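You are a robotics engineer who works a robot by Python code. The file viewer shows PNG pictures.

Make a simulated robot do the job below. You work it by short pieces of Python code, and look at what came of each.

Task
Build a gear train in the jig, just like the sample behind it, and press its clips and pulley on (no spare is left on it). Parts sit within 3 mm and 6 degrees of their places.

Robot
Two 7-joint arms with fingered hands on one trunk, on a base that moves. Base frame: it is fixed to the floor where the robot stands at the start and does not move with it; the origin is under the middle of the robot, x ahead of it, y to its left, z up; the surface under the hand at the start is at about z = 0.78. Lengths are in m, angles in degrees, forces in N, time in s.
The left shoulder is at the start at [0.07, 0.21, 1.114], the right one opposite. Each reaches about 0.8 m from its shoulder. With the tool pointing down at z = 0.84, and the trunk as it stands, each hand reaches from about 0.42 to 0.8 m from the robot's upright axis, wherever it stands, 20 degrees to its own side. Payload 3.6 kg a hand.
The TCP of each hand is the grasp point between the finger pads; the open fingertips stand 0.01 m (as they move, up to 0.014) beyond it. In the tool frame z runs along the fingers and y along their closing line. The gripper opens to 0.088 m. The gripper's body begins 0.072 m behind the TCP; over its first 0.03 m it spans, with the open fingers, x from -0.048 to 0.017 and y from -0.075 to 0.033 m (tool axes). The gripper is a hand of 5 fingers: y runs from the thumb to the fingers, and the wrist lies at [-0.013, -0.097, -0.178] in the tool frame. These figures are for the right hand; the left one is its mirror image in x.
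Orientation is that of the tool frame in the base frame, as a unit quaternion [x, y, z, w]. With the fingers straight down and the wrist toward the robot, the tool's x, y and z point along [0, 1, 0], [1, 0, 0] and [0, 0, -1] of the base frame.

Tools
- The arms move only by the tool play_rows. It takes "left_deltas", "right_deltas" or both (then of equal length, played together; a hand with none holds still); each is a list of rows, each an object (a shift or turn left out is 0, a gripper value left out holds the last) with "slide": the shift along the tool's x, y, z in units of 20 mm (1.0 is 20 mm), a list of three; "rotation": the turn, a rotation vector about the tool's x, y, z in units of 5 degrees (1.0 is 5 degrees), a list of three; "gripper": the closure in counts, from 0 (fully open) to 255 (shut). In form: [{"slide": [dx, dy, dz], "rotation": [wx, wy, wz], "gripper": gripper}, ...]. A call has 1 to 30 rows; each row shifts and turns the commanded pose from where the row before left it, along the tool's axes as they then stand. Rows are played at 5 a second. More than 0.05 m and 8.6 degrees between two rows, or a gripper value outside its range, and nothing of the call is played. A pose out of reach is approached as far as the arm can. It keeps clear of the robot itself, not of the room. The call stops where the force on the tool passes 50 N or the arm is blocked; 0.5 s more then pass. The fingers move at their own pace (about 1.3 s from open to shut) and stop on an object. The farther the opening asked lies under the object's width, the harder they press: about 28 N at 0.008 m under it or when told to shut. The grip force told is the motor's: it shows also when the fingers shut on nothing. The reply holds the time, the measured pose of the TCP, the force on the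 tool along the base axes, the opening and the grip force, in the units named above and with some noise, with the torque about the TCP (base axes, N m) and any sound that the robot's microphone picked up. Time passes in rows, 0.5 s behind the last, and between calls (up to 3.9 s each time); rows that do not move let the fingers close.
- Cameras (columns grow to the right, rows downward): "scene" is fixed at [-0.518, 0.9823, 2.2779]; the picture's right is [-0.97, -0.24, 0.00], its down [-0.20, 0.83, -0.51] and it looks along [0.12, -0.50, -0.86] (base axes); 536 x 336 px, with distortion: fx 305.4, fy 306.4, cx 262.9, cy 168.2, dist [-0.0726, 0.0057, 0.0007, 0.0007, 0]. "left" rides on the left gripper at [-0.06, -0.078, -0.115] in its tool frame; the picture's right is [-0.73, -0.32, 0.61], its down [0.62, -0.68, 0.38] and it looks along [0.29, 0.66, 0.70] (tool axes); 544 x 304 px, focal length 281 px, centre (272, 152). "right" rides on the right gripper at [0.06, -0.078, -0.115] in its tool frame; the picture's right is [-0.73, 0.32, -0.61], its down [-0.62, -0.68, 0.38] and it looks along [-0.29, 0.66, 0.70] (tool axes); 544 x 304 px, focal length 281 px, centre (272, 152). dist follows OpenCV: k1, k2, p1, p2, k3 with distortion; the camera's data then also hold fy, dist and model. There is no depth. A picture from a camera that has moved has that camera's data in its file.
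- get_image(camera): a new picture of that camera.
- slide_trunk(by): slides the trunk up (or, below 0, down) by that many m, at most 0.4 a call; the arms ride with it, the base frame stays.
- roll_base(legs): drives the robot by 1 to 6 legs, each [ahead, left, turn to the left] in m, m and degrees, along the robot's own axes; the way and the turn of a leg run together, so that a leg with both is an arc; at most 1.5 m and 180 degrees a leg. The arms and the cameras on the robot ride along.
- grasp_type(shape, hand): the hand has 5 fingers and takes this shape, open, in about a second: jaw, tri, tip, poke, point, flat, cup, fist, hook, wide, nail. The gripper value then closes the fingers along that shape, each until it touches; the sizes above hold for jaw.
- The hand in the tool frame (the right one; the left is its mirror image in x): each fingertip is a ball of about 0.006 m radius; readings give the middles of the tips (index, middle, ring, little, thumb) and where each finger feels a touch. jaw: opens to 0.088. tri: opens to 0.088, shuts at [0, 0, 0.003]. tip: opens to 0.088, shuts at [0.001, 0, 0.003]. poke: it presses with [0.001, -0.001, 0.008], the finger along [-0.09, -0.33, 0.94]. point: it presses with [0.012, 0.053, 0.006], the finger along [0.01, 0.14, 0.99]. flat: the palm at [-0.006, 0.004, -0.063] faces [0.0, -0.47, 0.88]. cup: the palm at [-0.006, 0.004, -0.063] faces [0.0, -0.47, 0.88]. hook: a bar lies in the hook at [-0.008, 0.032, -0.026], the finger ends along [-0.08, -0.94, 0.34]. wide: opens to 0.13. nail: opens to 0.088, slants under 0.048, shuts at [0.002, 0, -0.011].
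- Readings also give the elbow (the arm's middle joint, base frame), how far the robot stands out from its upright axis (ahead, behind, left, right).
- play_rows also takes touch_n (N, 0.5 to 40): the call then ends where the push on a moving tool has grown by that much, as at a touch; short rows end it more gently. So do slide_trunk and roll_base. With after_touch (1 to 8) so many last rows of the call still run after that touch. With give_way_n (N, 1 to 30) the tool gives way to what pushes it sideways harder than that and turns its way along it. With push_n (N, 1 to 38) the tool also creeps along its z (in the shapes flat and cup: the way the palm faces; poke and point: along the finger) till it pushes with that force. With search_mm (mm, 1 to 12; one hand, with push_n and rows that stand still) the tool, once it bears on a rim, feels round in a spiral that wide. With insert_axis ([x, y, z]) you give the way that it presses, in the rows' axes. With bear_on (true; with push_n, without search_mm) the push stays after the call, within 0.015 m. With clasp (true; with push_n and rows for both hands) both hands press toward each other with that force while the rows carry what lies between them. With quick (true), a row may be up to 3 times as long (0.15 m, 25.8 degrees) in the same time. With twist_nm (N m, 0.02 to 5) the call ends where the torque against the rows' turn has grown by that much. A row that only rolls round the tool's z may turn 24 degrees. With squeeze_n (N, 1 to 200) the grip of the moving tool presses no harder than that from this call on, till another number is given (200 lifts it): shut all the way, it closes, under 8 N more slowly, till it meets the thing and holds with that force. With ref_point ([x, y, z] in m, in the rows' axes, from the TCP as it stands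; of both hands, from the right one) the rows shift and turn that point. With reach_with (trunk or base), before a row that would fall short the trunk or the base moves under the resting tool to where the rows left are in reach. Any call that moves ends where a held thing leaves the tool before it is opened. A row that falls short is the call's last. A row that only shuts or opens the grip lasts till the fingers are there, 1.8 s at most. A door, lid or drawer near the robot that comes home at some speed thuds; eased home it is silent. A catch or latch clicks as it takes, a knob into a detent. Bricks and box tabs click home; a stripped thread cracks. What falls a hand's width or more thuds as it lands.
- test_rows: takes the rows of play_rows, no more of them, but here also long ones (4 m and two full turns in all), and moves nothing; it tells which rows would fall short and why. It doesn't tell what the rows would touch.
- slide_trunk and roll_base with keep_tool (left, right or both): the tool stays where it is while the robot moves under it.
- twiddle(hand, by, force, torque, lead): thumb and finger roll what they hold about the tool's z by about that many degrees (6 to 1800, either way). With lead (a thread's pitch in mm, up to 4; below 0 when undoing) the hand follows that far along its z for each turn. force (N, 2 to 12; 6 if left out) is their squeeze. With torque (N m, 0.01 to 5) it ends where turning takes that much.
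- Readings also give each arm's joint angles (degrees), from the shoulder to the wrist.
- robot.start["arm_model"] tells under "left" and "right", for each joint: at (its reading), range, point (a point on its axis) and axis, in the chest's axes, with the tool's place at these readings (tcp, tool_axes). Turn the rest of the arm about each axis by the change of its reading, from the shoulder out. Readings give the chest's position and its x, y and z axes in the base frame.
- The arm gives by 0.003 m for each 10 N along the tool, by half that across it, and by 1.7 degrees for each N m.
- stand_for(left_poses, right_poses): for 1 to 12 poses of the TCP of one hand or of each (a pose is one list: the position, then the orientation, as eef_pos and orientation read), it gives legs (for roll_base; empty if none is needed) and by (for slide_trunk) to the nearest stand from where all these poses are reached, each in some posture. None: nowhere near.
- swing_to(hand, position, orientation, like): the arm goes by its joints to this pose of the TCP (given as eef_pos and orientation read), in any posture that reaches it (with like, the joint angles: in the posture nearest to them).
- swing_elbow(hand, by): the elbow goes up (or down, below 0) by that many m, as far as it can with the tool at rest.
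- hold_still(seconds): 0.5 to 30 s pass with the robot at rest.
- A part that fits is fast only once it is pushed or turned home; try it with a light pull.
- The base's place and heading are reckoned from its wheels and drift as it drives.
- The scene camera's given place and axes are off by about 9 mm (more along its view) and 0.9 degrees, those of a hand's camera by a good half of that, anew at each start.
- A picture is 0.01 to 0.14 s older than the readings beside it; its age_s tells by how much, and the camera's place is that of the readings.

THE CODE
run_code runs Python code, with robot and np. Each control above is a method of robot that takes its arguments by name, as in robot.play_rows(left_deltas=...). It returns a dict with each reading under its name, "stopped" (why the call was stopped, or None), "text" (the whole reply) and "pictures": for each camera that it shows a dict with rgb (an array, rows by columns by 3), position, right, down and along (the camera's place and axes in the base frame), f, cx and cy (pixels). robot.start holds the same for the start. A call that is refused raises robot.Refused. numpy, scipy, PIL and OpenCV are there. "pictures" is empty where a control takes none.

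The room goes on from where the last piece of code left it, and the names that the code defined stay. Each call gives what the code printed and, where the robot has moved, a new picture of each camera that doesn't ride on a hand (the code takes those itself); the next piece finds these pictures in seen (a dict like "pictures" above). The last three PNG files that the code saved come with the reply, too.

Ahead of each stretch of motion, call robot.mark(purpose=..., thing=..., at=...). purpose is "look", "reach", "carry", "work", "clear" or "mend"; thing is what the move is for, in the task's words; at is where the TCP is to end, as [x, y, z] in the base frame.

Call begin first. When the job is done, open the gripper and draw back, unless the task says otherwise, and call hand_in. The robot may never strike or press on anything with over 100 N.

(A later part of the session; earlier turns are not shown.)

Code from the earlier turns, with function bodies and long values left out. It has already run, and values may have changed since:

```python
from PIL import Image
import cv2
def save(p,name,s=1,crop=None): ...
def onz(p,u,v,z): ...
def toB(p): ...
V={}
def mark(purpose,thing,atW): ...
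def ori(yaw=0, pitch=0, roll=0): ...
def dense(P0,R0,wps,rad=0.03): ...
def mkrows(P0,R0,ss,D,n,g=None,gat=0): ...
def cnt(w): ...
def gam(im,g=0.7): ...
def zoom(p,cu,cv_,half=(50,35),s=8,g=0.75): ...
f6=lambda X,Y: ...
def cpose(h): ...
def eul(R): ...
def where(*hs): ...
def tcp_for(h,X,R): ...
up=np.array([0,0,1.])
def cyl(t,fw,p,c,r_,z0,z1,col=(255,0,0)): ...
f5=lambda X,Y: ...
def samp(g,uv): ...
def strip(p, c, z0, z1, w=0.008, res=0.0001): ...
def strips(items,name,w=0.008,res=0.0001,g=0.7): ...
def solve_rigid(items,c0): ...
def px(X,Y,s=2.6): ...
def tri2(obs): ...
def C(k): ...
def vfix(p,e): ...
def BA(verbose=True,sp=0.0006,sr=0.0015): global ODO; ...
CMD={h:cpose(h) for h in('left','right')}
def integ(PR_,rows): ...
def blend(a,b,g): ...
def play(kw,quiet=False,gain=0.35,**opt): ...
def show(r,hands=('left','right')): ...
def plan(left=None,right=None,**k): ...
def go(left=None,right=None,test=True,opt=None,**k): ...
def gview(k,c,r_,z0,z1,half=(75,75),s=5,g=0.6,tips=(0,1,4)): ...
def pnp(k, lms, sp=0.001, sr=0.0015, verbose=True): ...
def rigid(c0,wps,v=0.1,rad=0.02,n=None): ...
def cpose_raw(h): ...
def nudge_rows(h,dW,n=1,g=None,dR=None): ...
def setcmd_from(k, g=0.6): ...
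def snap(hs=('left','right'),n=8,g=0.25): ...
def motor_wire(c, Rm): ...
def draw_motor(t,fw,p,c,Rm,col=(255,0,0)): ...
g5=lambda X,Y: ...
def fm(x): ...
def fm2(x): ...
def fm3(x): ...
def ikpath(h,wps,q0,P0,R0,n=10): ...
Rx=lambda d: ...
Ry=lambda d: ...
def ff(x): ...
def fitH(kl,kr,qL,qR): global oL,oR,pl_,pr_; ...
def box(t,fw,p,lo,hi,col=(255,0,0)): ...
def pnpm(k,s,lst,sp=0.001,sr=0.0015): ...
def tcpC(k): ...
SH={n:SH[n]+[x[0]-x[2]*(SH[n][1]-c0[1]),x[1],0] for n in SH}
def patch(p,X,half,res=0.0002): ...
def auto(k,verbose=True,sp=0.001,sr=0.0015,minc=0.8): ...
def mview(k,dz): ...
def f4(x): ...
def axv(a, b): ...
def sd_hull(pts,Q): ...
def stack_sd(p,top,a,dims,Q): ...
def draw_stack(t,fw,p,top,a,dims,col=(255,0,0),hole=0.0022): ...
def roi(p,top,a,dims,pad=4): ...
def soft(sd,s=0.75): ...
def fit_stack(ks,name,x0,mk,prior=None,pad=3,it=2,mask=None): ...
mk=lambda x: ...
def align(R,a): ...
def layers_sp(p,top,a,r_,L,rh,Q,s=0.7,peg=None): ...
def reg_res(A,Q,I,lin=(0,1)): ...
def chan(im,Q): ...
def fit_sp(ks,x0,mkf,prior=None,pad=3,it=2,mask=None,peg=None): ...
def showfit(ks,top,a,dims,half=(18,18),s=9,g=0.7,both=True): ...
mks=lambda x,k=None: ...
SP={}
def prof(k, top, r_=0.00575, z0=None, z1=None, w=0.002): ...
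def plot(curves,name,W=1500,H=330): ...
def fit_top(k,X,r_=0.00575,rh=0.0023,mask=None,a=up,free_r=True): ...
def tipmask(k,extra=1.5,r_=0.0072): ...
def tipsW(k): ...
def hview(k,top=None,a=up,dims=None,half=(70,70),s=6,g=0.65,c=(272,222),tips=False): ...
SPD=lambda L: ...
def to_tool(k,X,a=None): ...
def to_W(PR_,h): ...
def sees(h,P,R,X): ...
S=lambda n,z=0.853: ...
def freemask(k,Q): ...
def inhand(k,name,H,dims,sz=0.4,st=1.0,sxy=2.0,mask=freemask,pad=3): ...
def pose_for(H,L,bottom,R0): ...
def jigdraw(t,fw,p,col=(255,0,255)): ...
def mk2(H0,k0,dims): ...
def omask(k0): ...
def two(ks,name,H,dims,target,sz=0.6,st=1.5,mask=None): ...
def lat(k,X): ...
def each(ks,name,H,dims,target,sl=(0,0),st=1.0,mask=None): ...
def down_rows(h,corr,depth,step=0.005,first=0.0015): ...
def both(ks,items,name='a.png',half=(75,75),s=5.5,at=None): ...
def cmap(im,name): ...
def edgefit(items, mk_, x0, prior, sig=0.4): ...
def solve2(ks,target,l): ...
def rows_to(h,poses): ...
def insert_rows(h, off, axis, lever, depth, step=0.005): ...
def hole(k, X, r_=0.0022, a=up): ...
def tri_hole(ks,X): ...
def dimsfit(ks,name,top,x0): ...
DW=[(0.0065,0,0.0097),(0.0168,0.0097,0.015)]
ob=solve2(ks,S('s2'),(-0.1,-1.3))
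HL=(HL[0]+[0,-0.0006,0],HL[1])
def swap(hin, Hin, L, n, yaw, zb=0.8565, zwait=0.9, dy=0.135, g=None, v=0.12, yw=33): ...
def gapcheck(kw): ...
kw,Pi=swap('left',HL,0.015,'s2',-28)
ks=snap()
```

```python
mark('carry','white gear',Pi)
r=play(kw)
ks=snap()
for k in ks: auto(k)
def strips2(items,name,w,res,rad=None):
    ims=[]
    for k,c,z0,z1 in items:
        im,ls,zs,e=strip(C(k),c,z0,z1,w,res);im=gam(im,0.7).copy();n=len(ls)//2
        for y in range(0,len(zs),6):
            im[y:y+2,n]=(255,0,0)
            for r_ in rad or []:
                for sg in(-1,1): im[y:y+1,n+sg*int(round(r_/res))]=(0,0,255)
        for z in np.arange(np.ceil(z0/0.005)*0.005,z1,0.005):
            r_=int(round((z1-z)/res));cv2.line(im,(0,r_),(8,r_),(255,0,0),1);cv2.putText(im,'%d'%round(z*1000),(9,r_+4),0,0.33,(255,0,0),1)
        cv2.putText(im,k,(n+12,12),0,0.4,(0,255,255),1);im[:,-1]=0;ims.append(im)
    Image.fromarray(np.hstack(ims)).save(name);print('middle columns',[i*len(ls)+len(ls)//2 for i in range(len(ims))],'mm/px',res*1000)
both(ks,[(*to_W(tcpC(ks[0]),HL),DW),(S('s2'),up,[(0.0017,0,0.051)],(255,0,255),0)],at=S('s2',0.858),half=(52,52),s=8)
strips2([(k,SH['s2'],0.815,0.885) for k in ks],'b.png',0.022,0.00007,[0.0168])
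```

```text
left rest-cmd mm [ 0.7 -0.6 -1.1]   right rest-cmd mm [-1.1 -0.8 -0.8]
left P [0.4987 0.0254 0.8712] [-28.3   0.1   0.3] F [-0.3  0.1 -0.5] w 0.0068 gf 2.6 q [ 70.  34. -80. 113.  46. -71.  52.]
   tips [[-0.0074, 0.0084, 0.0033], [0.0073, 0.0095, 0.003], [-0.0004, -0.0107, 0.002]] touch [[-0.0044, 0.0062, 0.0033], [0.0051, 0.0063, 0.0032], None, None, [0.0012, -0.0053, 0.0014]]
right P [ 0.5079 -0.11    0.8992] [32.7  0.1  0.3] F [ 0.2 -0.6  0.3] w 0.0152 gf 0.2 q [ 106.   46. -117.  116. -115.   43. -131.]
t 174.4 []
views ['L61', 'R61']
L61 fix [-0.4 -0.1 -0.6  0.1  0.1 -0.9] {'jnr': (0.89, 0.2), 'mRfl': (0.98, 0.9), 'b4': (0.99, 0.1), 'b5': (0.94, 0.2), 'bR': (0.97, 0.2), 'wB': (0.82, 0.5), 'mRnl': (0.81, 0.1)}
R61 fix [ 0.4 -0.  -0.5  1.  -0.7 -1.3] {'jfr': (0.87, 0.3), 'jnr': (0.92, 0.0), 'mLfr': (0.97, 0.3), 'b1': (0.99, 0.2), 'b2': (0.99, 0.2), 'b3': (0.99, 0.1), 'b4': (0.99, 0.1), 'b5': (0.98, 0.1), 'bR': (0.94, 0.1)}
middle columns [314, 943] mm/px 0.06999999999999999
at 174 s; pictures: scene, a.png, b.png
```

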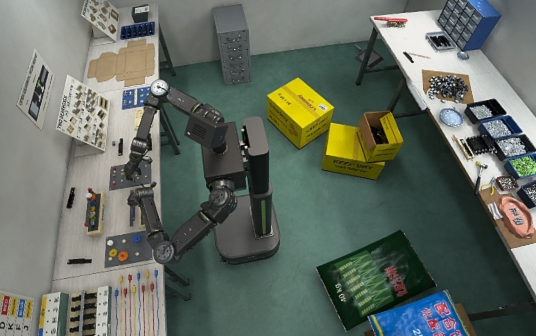

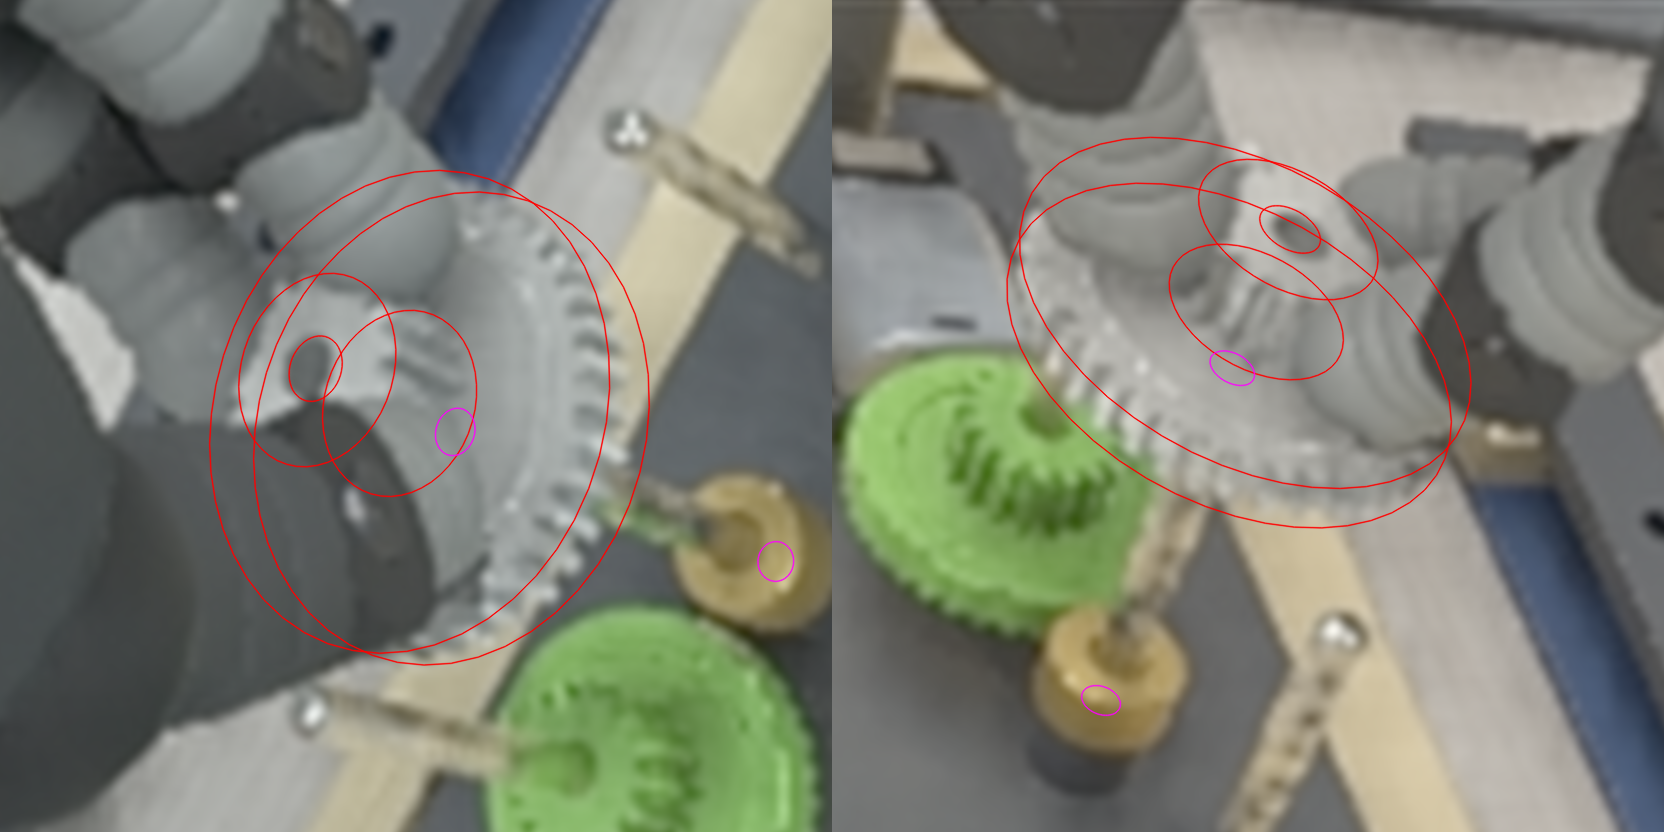

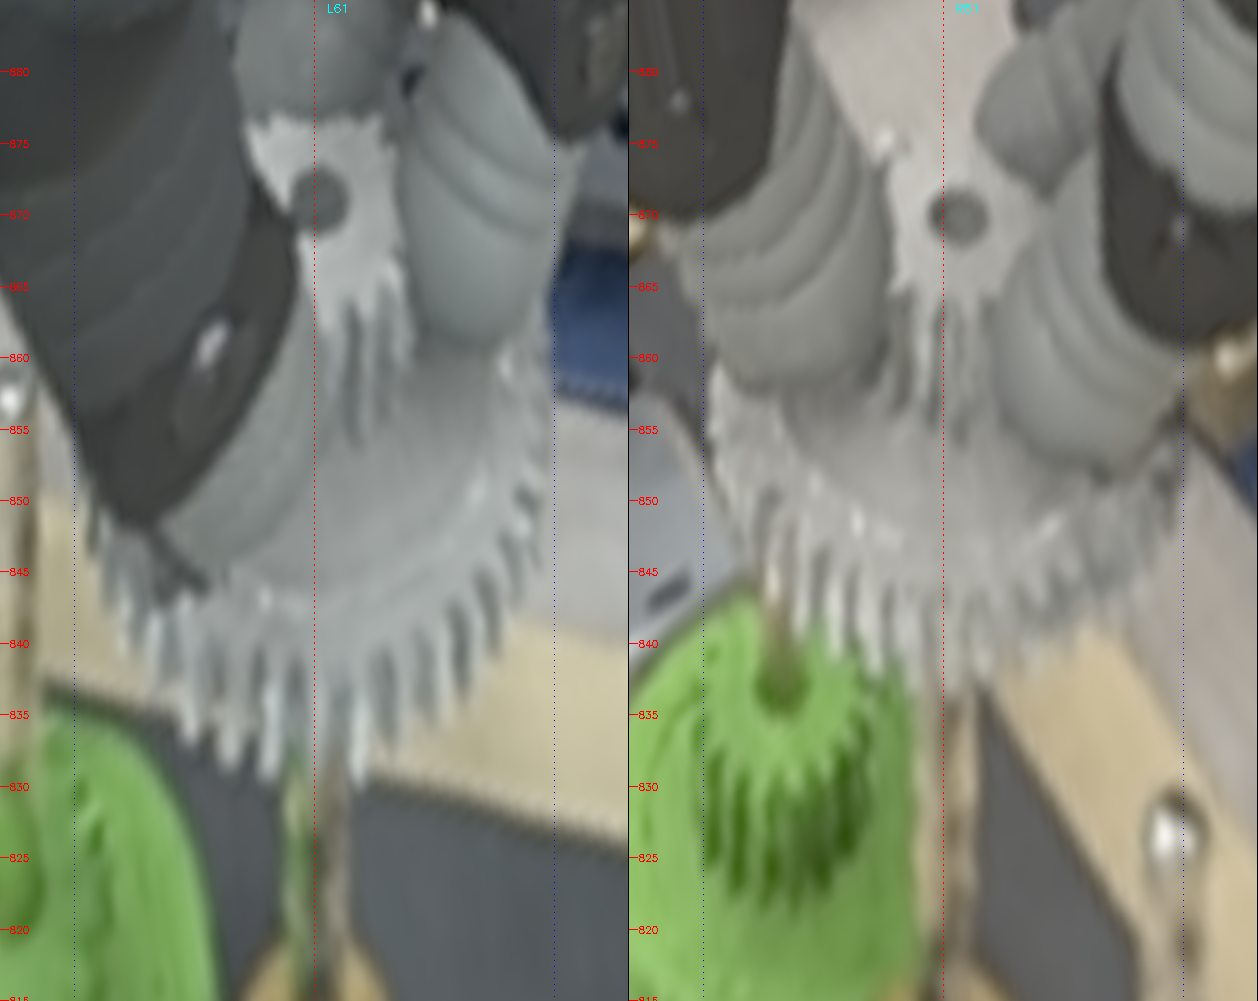

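```python
ob=solve2(ks,S('s2'),(0.1,-0.1));ot=solve2(ks,S('s2'),(0.2,0.75));print(ob,ot)
mark('carry','white gear',np.r_[SH['s2'][:2],0.827])
r=play({'left_deltas':insert_rows('left',ob,ot-ob+up*0.015,0.0157,0.0445)},touch_n=2.5)
ks=snap()
for k in ks: auto(k)
both(ks,[(S('s2',0.8255),up,DW)],at=S('s2',0.82),half=(60,60),s=7);print(tcpC(ks[0])[0])
```

```text
[-0.0002 -0.0001  0.    ] [ 0.0009 -0.      0.    ]
   left rest-cmd mm [ 0.4 -0.5  0.5]
left P [0.4977 0.0254 0.8278] [-28.3   2.2   3.4] F [-0.6  0.6 -0.1] w 0.0074 gf 3.9 q [ 65.  34. -83. 113.  34. -68.  55.]
   tips [[-0.0074, 0.0084, 0.0033], [0.0073, 0.0095, 0.003], [-0.0004, -0.0107, 0.002]] touch [[-0.0036, 0.005, 0.0029], [0.0054, 0.0048, 0.0036], None, None, [0.0008, -0.0062, 0.0026]]
t 178.0 []
views ['L62', 'R62']
L62 fix [-0.5 -0.6 -0.2 -0.4  0.9 -1.1] {'jnr': (0.96, 0.1), 'mRfl': (0.93, 0.6), 'b4': (0.99, 0.4)}
R62 fix [ 0.5  0.1 -0.4  0.8 -0.5 -1.7] {'jfr': (0.93, 0.2), 'jnr': (0.98, 0.0), 'mLfr': (0.98, 0.3), 'b2': (0.99, 0.2), 'b3': (0.99, 0.1), 'b4': (0.99, 0.1), 'b5': (0.99, 0.2), 'bR': (0.99, 0.3)}
[0.4969 0.0249 0.8273]
at 178 s; pictures: scene, a.png
```

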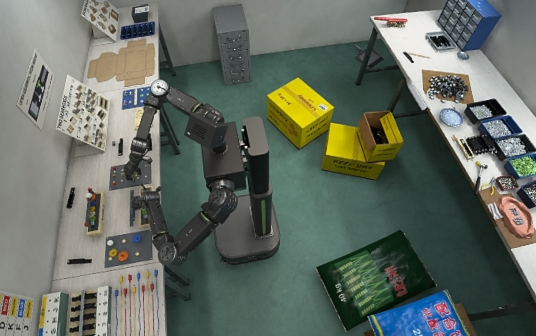

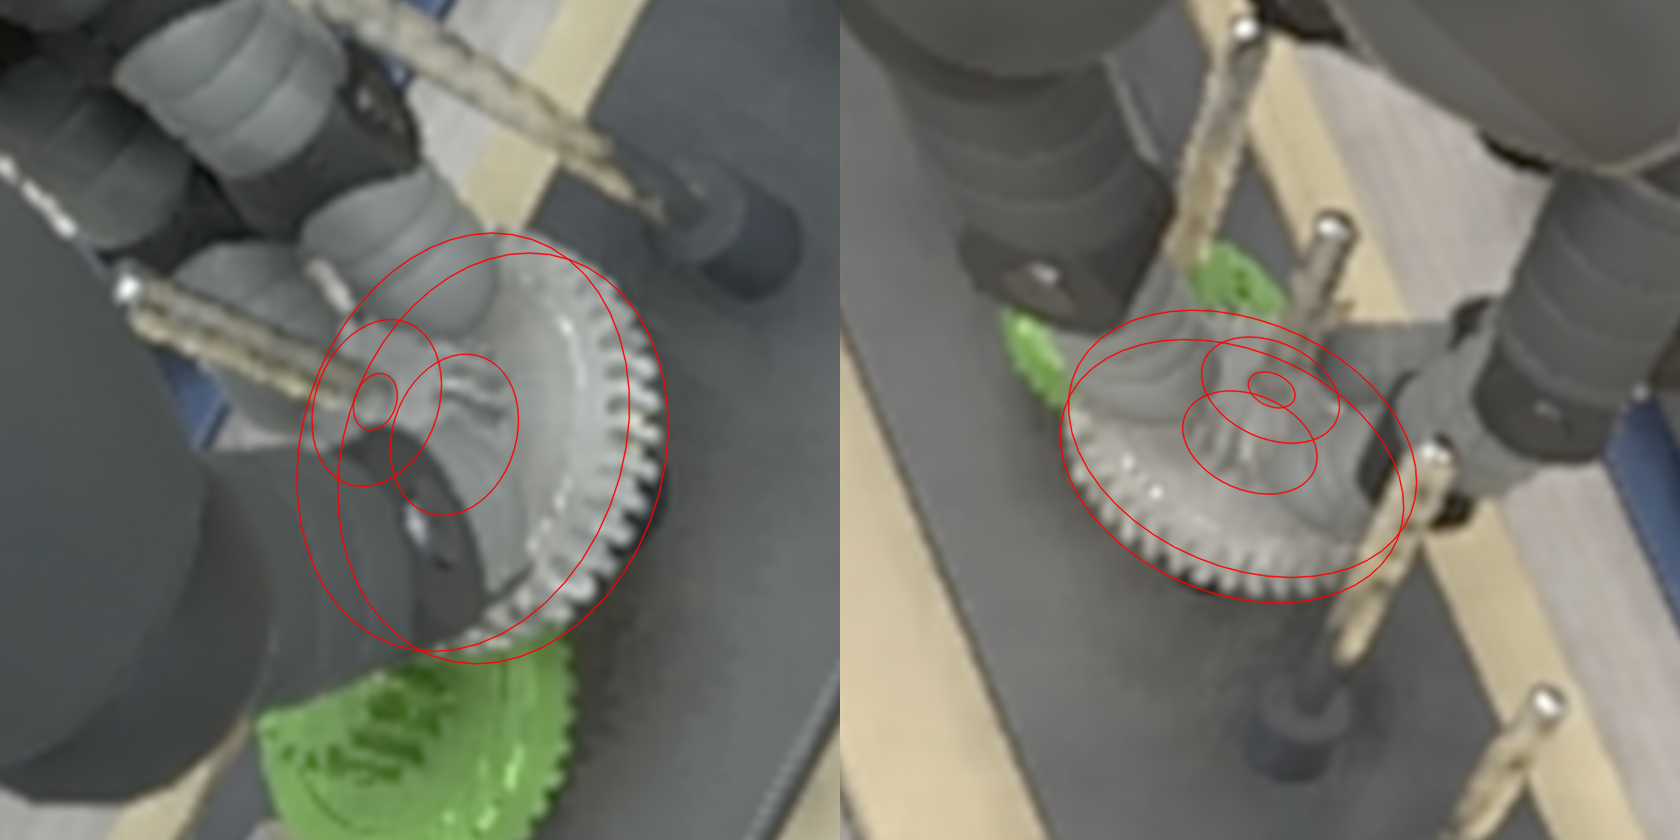

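```python
setcmd_from('L62');setcmd_from('R62')
mark('clear','white gear',CMD['left'][0]+[0,0,0.05])
r=play({'left_deltas':nudge_rows('left',[0,0,-0.001],1,cnt(0.018))},squeeze_n=4)
YT=np.array([0.6648,0.2298,0.8005]);SP['A']=np.array([0.6759,-0.2119,0.802])
P0,R0=CMD['left'];RL=ori(-15);PLh=tcp_for('left',YT+[0,0,0.03],RL);RR=ori(12);PRh=tcp_for('right',SP['A']+[0,0,0.028],RR)
mark('reach','spacer and yellow gear',PRh)
kw=plan(left=[(np.r_[P0[:2],0.882],R0),(np.array([0.57,0.11,0.892]),ori(-22)),(PLh+[-0.01,-0.012,0.025],RL),(PLh,RL)],right=[(np.array([0.6,-0.17,0.89]),ori(20)),(PRh+[-0.006,0.003,0.02],RR),(PRh,RR)],v=0.15,rad=0.015,gl=cnt(0.02),gr=cnt(0.018),gat=0.5)
print(robot.test_rows(**kw)['text'][:30]);r=play(kw)
ks=snap()
for k in ks: auto(k)
save(V[ks[0]],'a.png',2);save(V[ks[1]],'b.png',2)
```

```text
L62 marks-cmd [-0.5 -0.8 -0.2]
R62 marks-cmd [ 0.4 -0.1 -0.4]
   left rest-cmd mm [-0.1  0.4 -0.2]
left P [0.4969 0.0256 0.8262] [-28.2   2.1   3.5] F [ 1.1 -0.2  0.9] w 0.0182 gf 0.1 q [ 65.  34. -83. 113.  34. -68.  55.]
t 179.8 []
every row is in reach
left fin
   left rest-cmd mm [-1.   0.7  0.9]   right rest-cmd mm [ 0.  -0.  -0.1]
left P [0.6638 0.2305 0.8341] [-15.   -0.1   0.2] F [ 1.2  0.7 -0.2] w 0.0201 gf 0.1 q [ 69.  40. -74.  72.  62. -51.  20.]
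right P [ 0.6748 -0.2122  0.8326] [12.2  0.2  0.2] F [-1.2 -0.3  0.5] w 0.0152 gf 0.0 q [  92.   35. -116.   69. -100.   34. -147.]
t 183.5 []
views ['L63', 'R63']
L63 fix [-0.5  1.  -0.6  0.4  0.3  0.2] {'mLfr': (0.95, 0.1)}
R63 fix [-0.2  0.8 -0.   0.2  0.1  0.2] {'mRfl': (0.92, 0.0)}
at 184 s; pictures: scene, a.png, b.png
```

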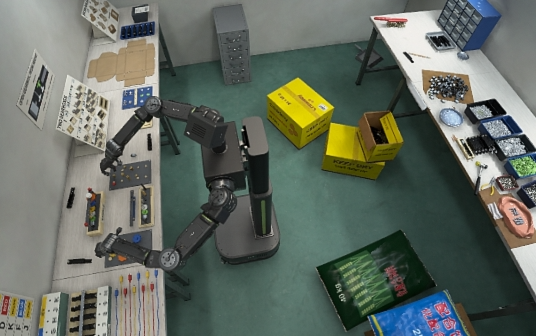

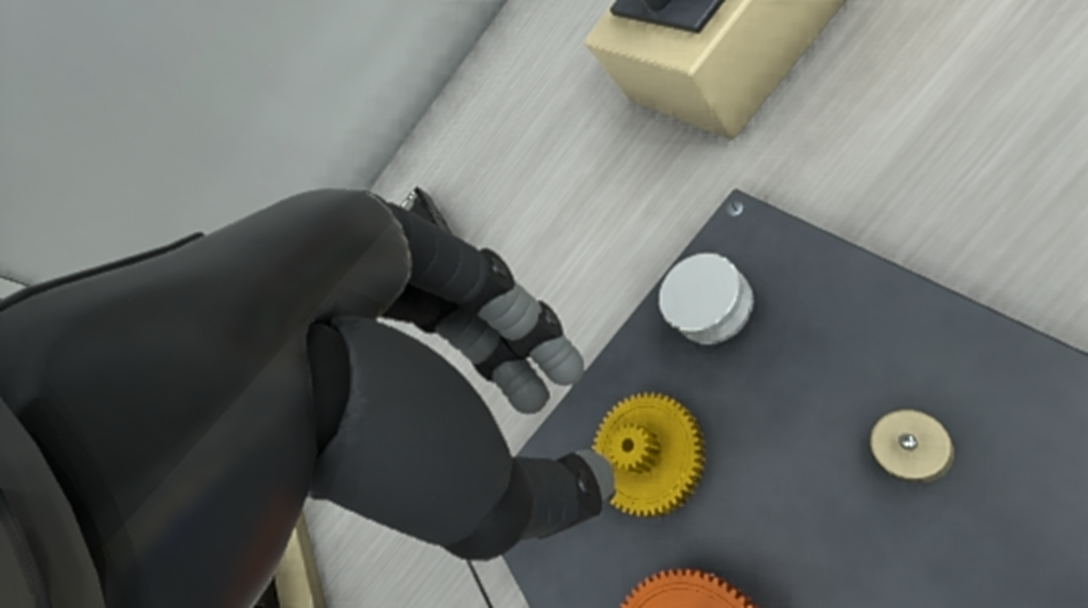

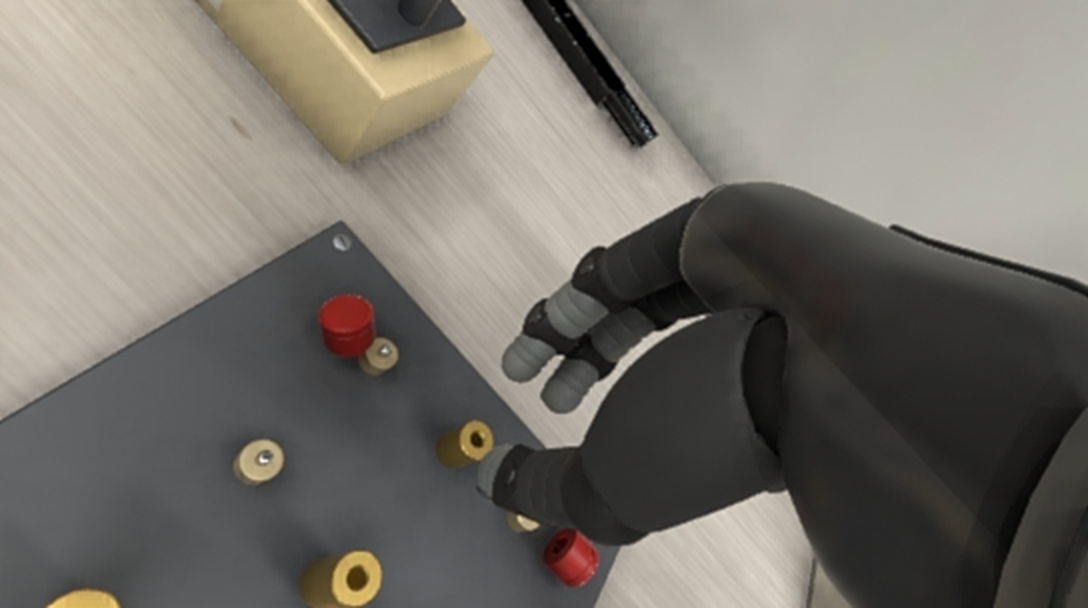

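```python
YT3,us=tri_hole(['L63','L42','L17','L2'],YT)
YT=onz(C('L63'),*us[0],0.8005);print(YT)
DY=[(0.0065,0,0.0097),(0.0187,0.0097,0.0145)]
X=onz(C('R63'),477/2,440/2,0.802);tA,rr=fit_top('R63',X,mask=tipmask('R63'));print(tA,rr)
X=onz(C('R63'),357/2,579/2,0.810);tB,rr=fit_top('R63',X);print(tB,rr)
Image.fromarray(np.hstack([showfit(['L63'],YT,up,DY,(42,42),5),showfit(['R63'],tA,up,SPD(0.016),(21,21),10),showfit(['R63'],tB,up,SPD(0.024),(30,30),7)])).save('a.png')
ims=[zoom(C('R63'),178,168,(26,26),10,0.7)[0],zoom(C('R63'),283,276,(26,26),10,0.7)[0],zoom(C('L63'),353,149,(32.5,32.5),8,0.9)[0]]
Image.fromarray(np.hstack(ims)).save('b.png')
```

```text
['L63', 'L42', 'L17', 'L2'] [0.6617 0.2294 0.8025] px [-0.26  0.52 -0.2  -0.43  0.4  -0.15  0.17 -0.11]
[0.663  0.2296 0.8005]
[ 0.6757 -0.2115  0.802 ] [5.8339 2.358 ]
[ 0.6239 -0.2069  0.81  ] [5.6904 2.5554]
at 184 s; pictures: a.png, b.png
```

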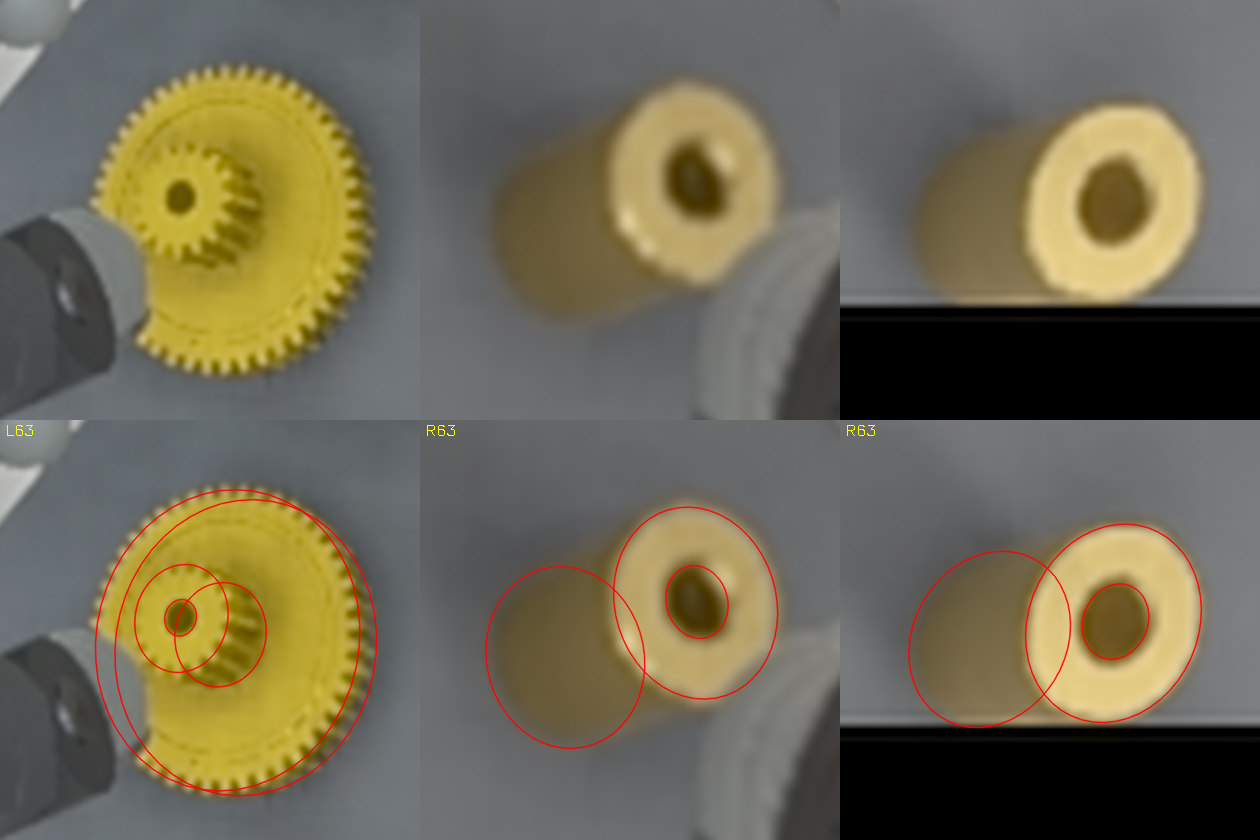

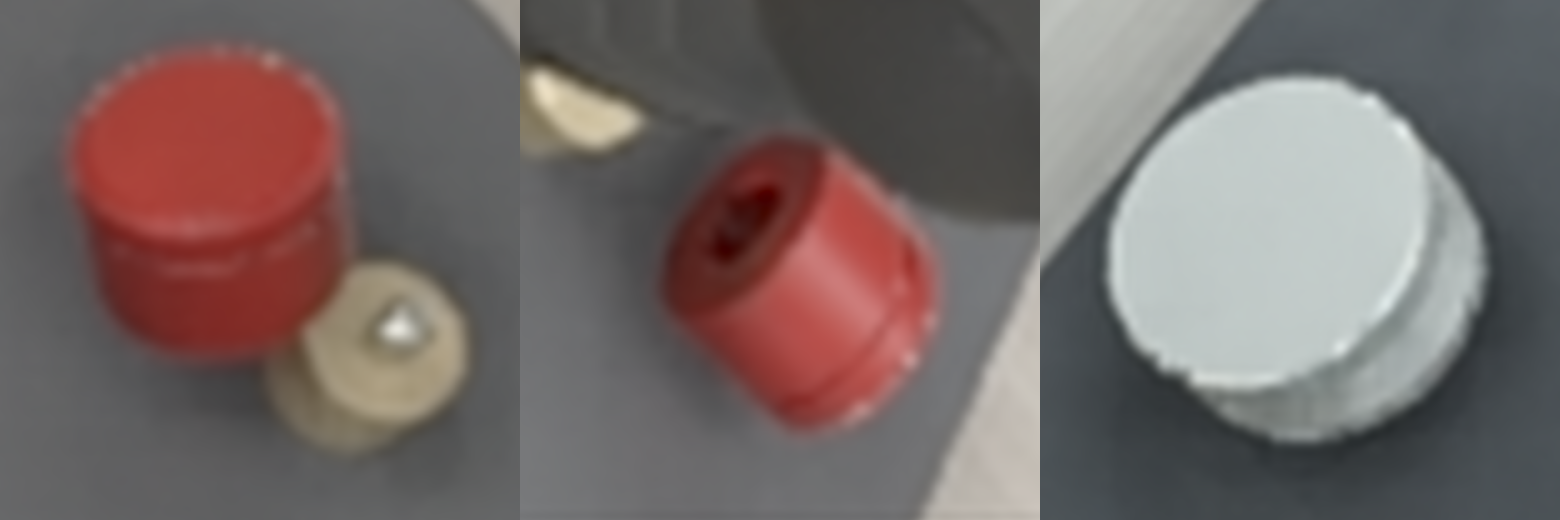

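```python
setcmd_from('L63');setcmd_from('R63')
SP['A']=tA.copy();SP['B']=tB.copy()
PL=tcp_for('left',YT-[0,0,0.002],RL)+RL@[0,0.0003,0];PR=tcp_for('right',SP['A']-[0,0,0.0045],RR)+RR@[0,0.0008,0]
mark('reach','spacer and yellow gear',PR)
r=go(left=[(PL,RL)],right=[(PR,RR)],v=0.05)
ks=snap()
for k in ks: auto(k)
Image.fromarray(np.hstack([hview(ks[0],YT,up,DY),hview(ks[1],SP['A'],up,SPD(0.016))])).save('a.png')
def seen_in_tool(k,X):
    u=hole(k,X);Y=onz(C(k),*u,X[2]);P,R=tcpC(k);print(k,'bore in tool',np.round(R.T@(Y-P)*1000,2),'W',np.round(Y,4));return R.T@(Y-P)
tl=seen_in_tool(ks[0],YT);tr=seen_in_tool(ks[1],SP['A'])
```

```text
L63 marks-cmd [-0.7  1.2 -0.5]
R63 marks-cmd [-0.2  0.8 -0. ]
   left rest-cmd mm [ 1.4 -1.7  1.2]   right rest-cmd mm [ 1.4  0.2 -0.5]
left P [0.6648 0.2278 0.8024] [-15.1  -0.1   0.1] F [-0.2 -0.9 -0.2] w 0.0201 gf 0.1 q [ 66.  39. -74.  70.  61. -48.  20.]
right P [ 0.6767 -0.2114  0.7997] [12.3  0.2  0.2] F [-0.1  0.5  0.1] w 0.0152 gf 0.1 q [  88.   33. -117.   65. -101.   30. -147.]
t 185.0 []
views ['L64', 'R64']
L64 fix [-0.2  0.5 -0.3  0.2  0.2  0.1] {'mLfr': (0.98, 0.0)}
R64 fix [-0.2 -0.8 -0.4 -0.2  0.2 -0.2] {'mRfl': (0.98, 0.0)}
L64 bore in tool [ 0.22 -0.89  0.98] W [0.663  0.2295 0.8005]
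R64 bore in tool [ 1.05 -0.08 -2.45] W [ 0.6755 -0.2114  0.802 ]
at 185 s; pictures: scene, a.png
```

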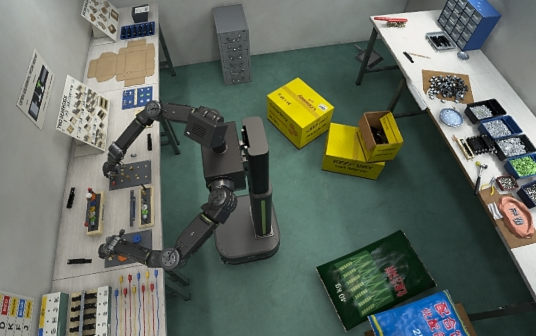

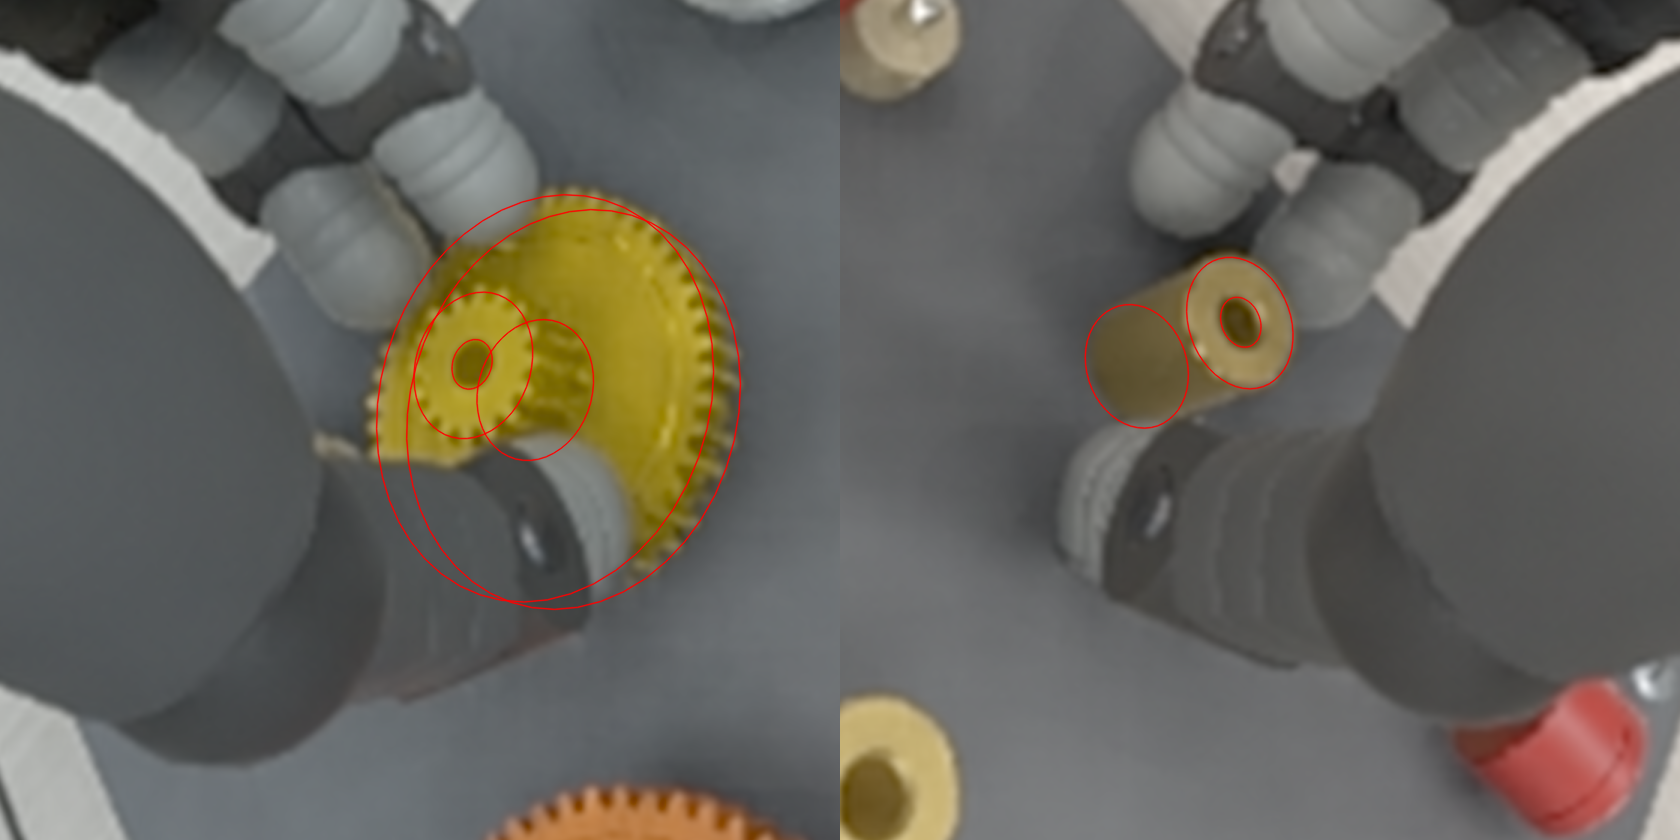

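```python
setcmd_from('L64');setcmd_from('R64')
def centre_rows(h,t,want,dz=0.0):
    d=np.r_[t[0]-want[0],t[1]-want[1],dz];return [{'slide':(d/0.02).tolist()},{'gripper':255}]
r=play({'left_deltas':centre_rows('left',tl,(0,0.0006)),'right_deltas':centre_rows('right',tr,(0.0002,0.0003))},squeeze_n=4)
ks=snap()
for k in ks: auto(k)
Image.fromarray(np.hstack([hview(ks[0],YT,up,DY,half=(42,42),s=10,c=(285,215)),hview(ks[1],SP['A'],up,SPD(0.016),half=(42,42),s=10,c=(259,215))])).save('a.png')
HL=to_tool(ks[0],YT,up);HR=to_tool(ks[1],SP['A'],up);print(HL,HR)
```

```text
L64 marks-cmd [ 0.   0.2 -0.1]
R64 marks-cmd [-0.  -0.9 -0.5]
   left rest-cmd mm [0.9 0.1 1. ]   right rest-cmd mm [ 1.4 -0.1 -0.6]
left P [0.6634 0.2297 0.8025] [-15.   -0.    0.3] F [ 0.3 -1.6 -0.4] w 0.0058 gf 3.7 q [ 66.  39. -74.  70.  61. -48.  20.]
   tips [[-0.0063, 0.0089, 0.0024], [0.0074, 0.0068, 0.0037], [-0.0003, -0.0093, 0.0015]] touch [[-0.0036, 0.006, 0.0037], [0.004, 0.0037, 0.0042], None, None, [-0.0007, -0.0051, 0.0024]]
right P [ 0.6766 -0.2115  0.7991] [12.2  0.1  0.2] F [-0.3 -0.3  0.7] w 0.0073 gf 3.1 q [  88.   33. -117.   65. -101.   30. -147.]
   tips [[0.0073, 0.0086, 0.0034], [-0.0084, 0.0093, 0.0031], [0.0, -0.0093, 0.0021]] touch [[0.0038, 0.0048, 0.0028], [-0.0046, 0.0059, 0.0028], None, None, [0.0003, -0.0044, 0.0022]]
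t 186.8 []
views ['L65', 'R65']
L65 fix [-0.5  1.  -0.8  0.3  0.3  0.2] {'mLfr': (0.99, 0.1)}
R65 fix [-0.1 -0.5 -0.2 -0.1  0.1 -0.1] {'mRfl': (0.99, 0.0)}
(array([-0.0009,  0.0009,  0.0007]), array([-0.0002,  0.0023, -1.    ])) (array([ 0.0004, -0.0001, -0.0028]), array([ 0.001 ,  0.0026, -1.    ]))
at 187 s; pictures: scene, a.png
```

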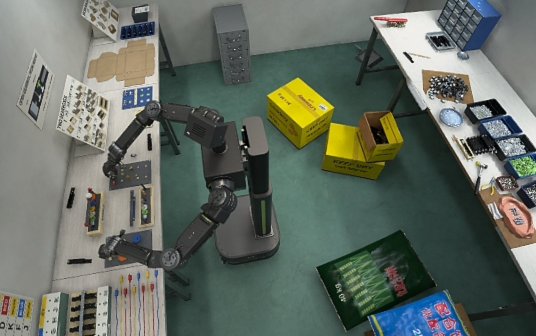

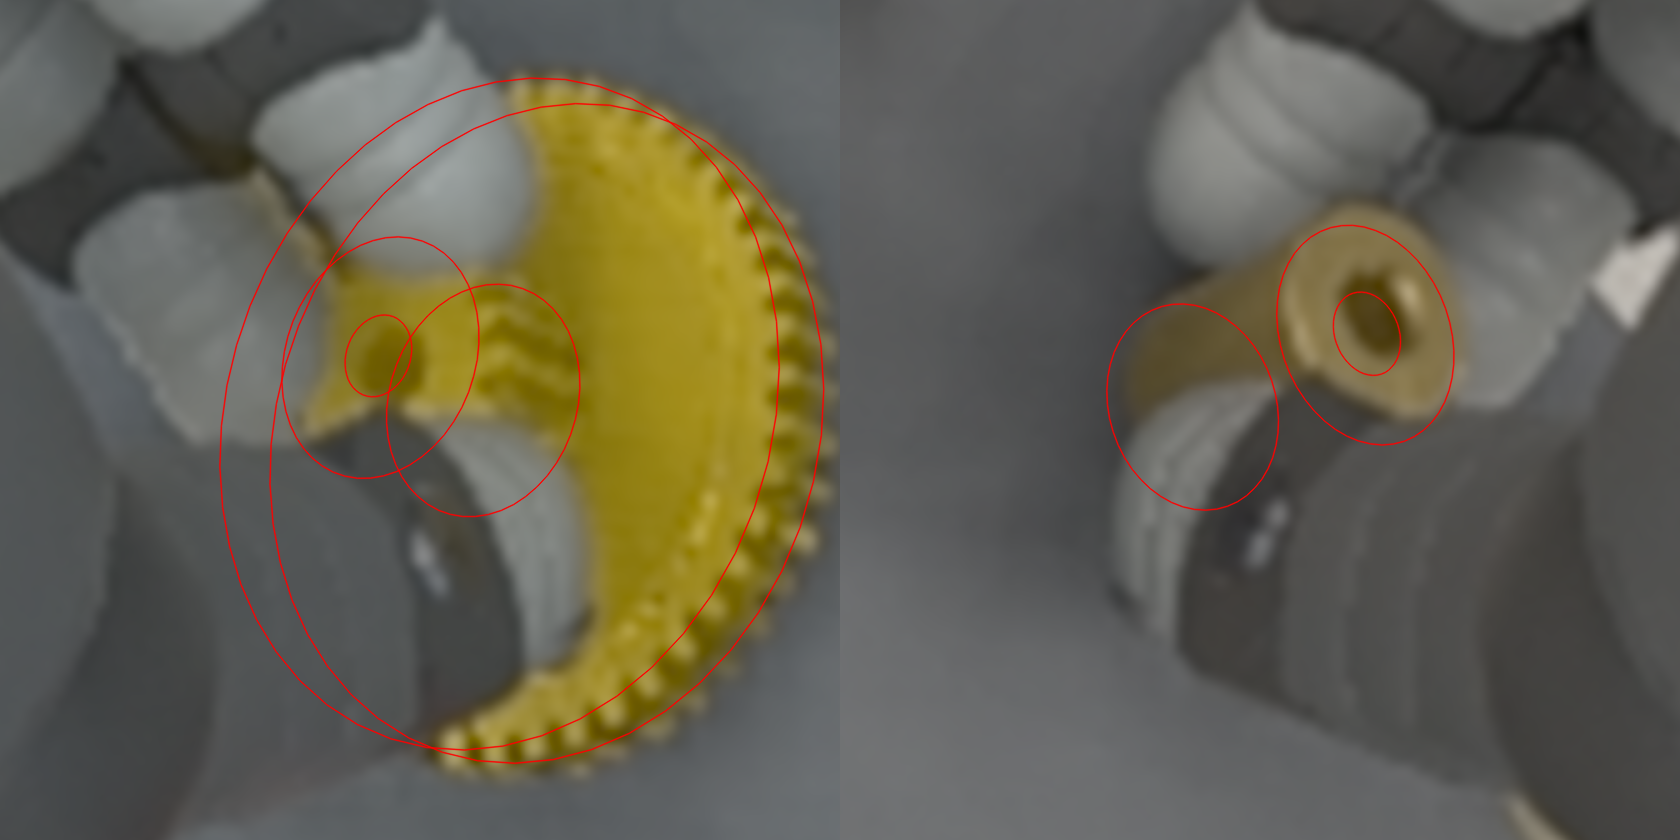

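```python
HL=(HL[0]+[0,-0.0008,0],HL[1]);HR=(HR[0]+[0.0001,0.001,0],HR[1])
def bring(HR,L,n,left_from_mat=True,zb=0.8565,yaw=28,v=0.15,zl=0.895):
    PR,RR=pose_for(HR,L,S(n,zb),ori(yaw));P1,R1=CMD['right'];P0,R0=CMD['left'];zt=max(PR[2]+0.016,0.888)
    right=[(P1+[0,0,0.035],R1),(np.array([0.5*(P1[0]+0.52),-0.15,zt]),ori(0.5*(yaw+eul(R1)[0]))),(PR+[0.004,-0.012,0.014],RR),(PR,RR)]
    W_=np.array([0.513,SH[n][1]+0.135,zl])
    left=[(P0+[0,0,0.04],R0),(np.r_[0.5*(P0[:2]+W_[:2]),zl-0.004],ori(-26)),(W_,ori(-33))] if left_from_mat else [(W_,ori(-33))]
    kw=plan(left=left,right=right,v=v,rad=0.02);print(len(kw['left_deltas']),robot.test_rows(**kw)['text'][:25]);return kw,PR
def look_sp(n,L,H):
    ks=snap()
    for k in ks: auto(k,verbose=False)
    strips2([(k,SH[n],0.828,0.868+L) for k in ks],'b.png',0.014,0.00007,[0.00575]);print('model top',np.round(to_W(tcpC(ks[1]),H)[0]-S(n,0),4));return ks
kw,PR=bring(HR,0.016,'s3')
mark('carry','spacer',PR);r=play(kw)
ks=look_sp('s3',0.016,HR);save(V[ks[0]],'a.png',2)
```

```text
16 every row is in reach
lef

left P [0.5964 0.1874 0.8839] [-24.7   0.2  -0.1] F [-0.5 -0.2  1.4] w 0.0 gf 3.5 q [ 72.  48. -74.  95.  63. -59.  24.]
right P [ 0.5746 -0.115   0.8869] [22.  -0.4  0. ] F [-0.3  0.1 -0.6] w 0.007 gf 4.0 q [ 103.   39. -117.  101. -115.   44. -125.]
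   tips [[0.0074, 0.0089, 0.0032], [-0.0084, 0.0093, 0.0031], [0.0, -0.0093, 0.0021]] touch [[0.0046, 0.0052, 0.0028], [-0.0049, 0.0054, 0.0033], None, None, [-0.0001, -0.0037, 0.0017]]
t 189.4 ['stopped in row 11 (left hand): the held thing left the tool; the commanded pose is now the measured one']
views ['L66', 'R66']
middle columns [200, 601] mm/px 0.06999999999999999
model top [ 0.0767 -0.1144  0.8895]
at 190 s; pictures: scene, b.png, a.png
```

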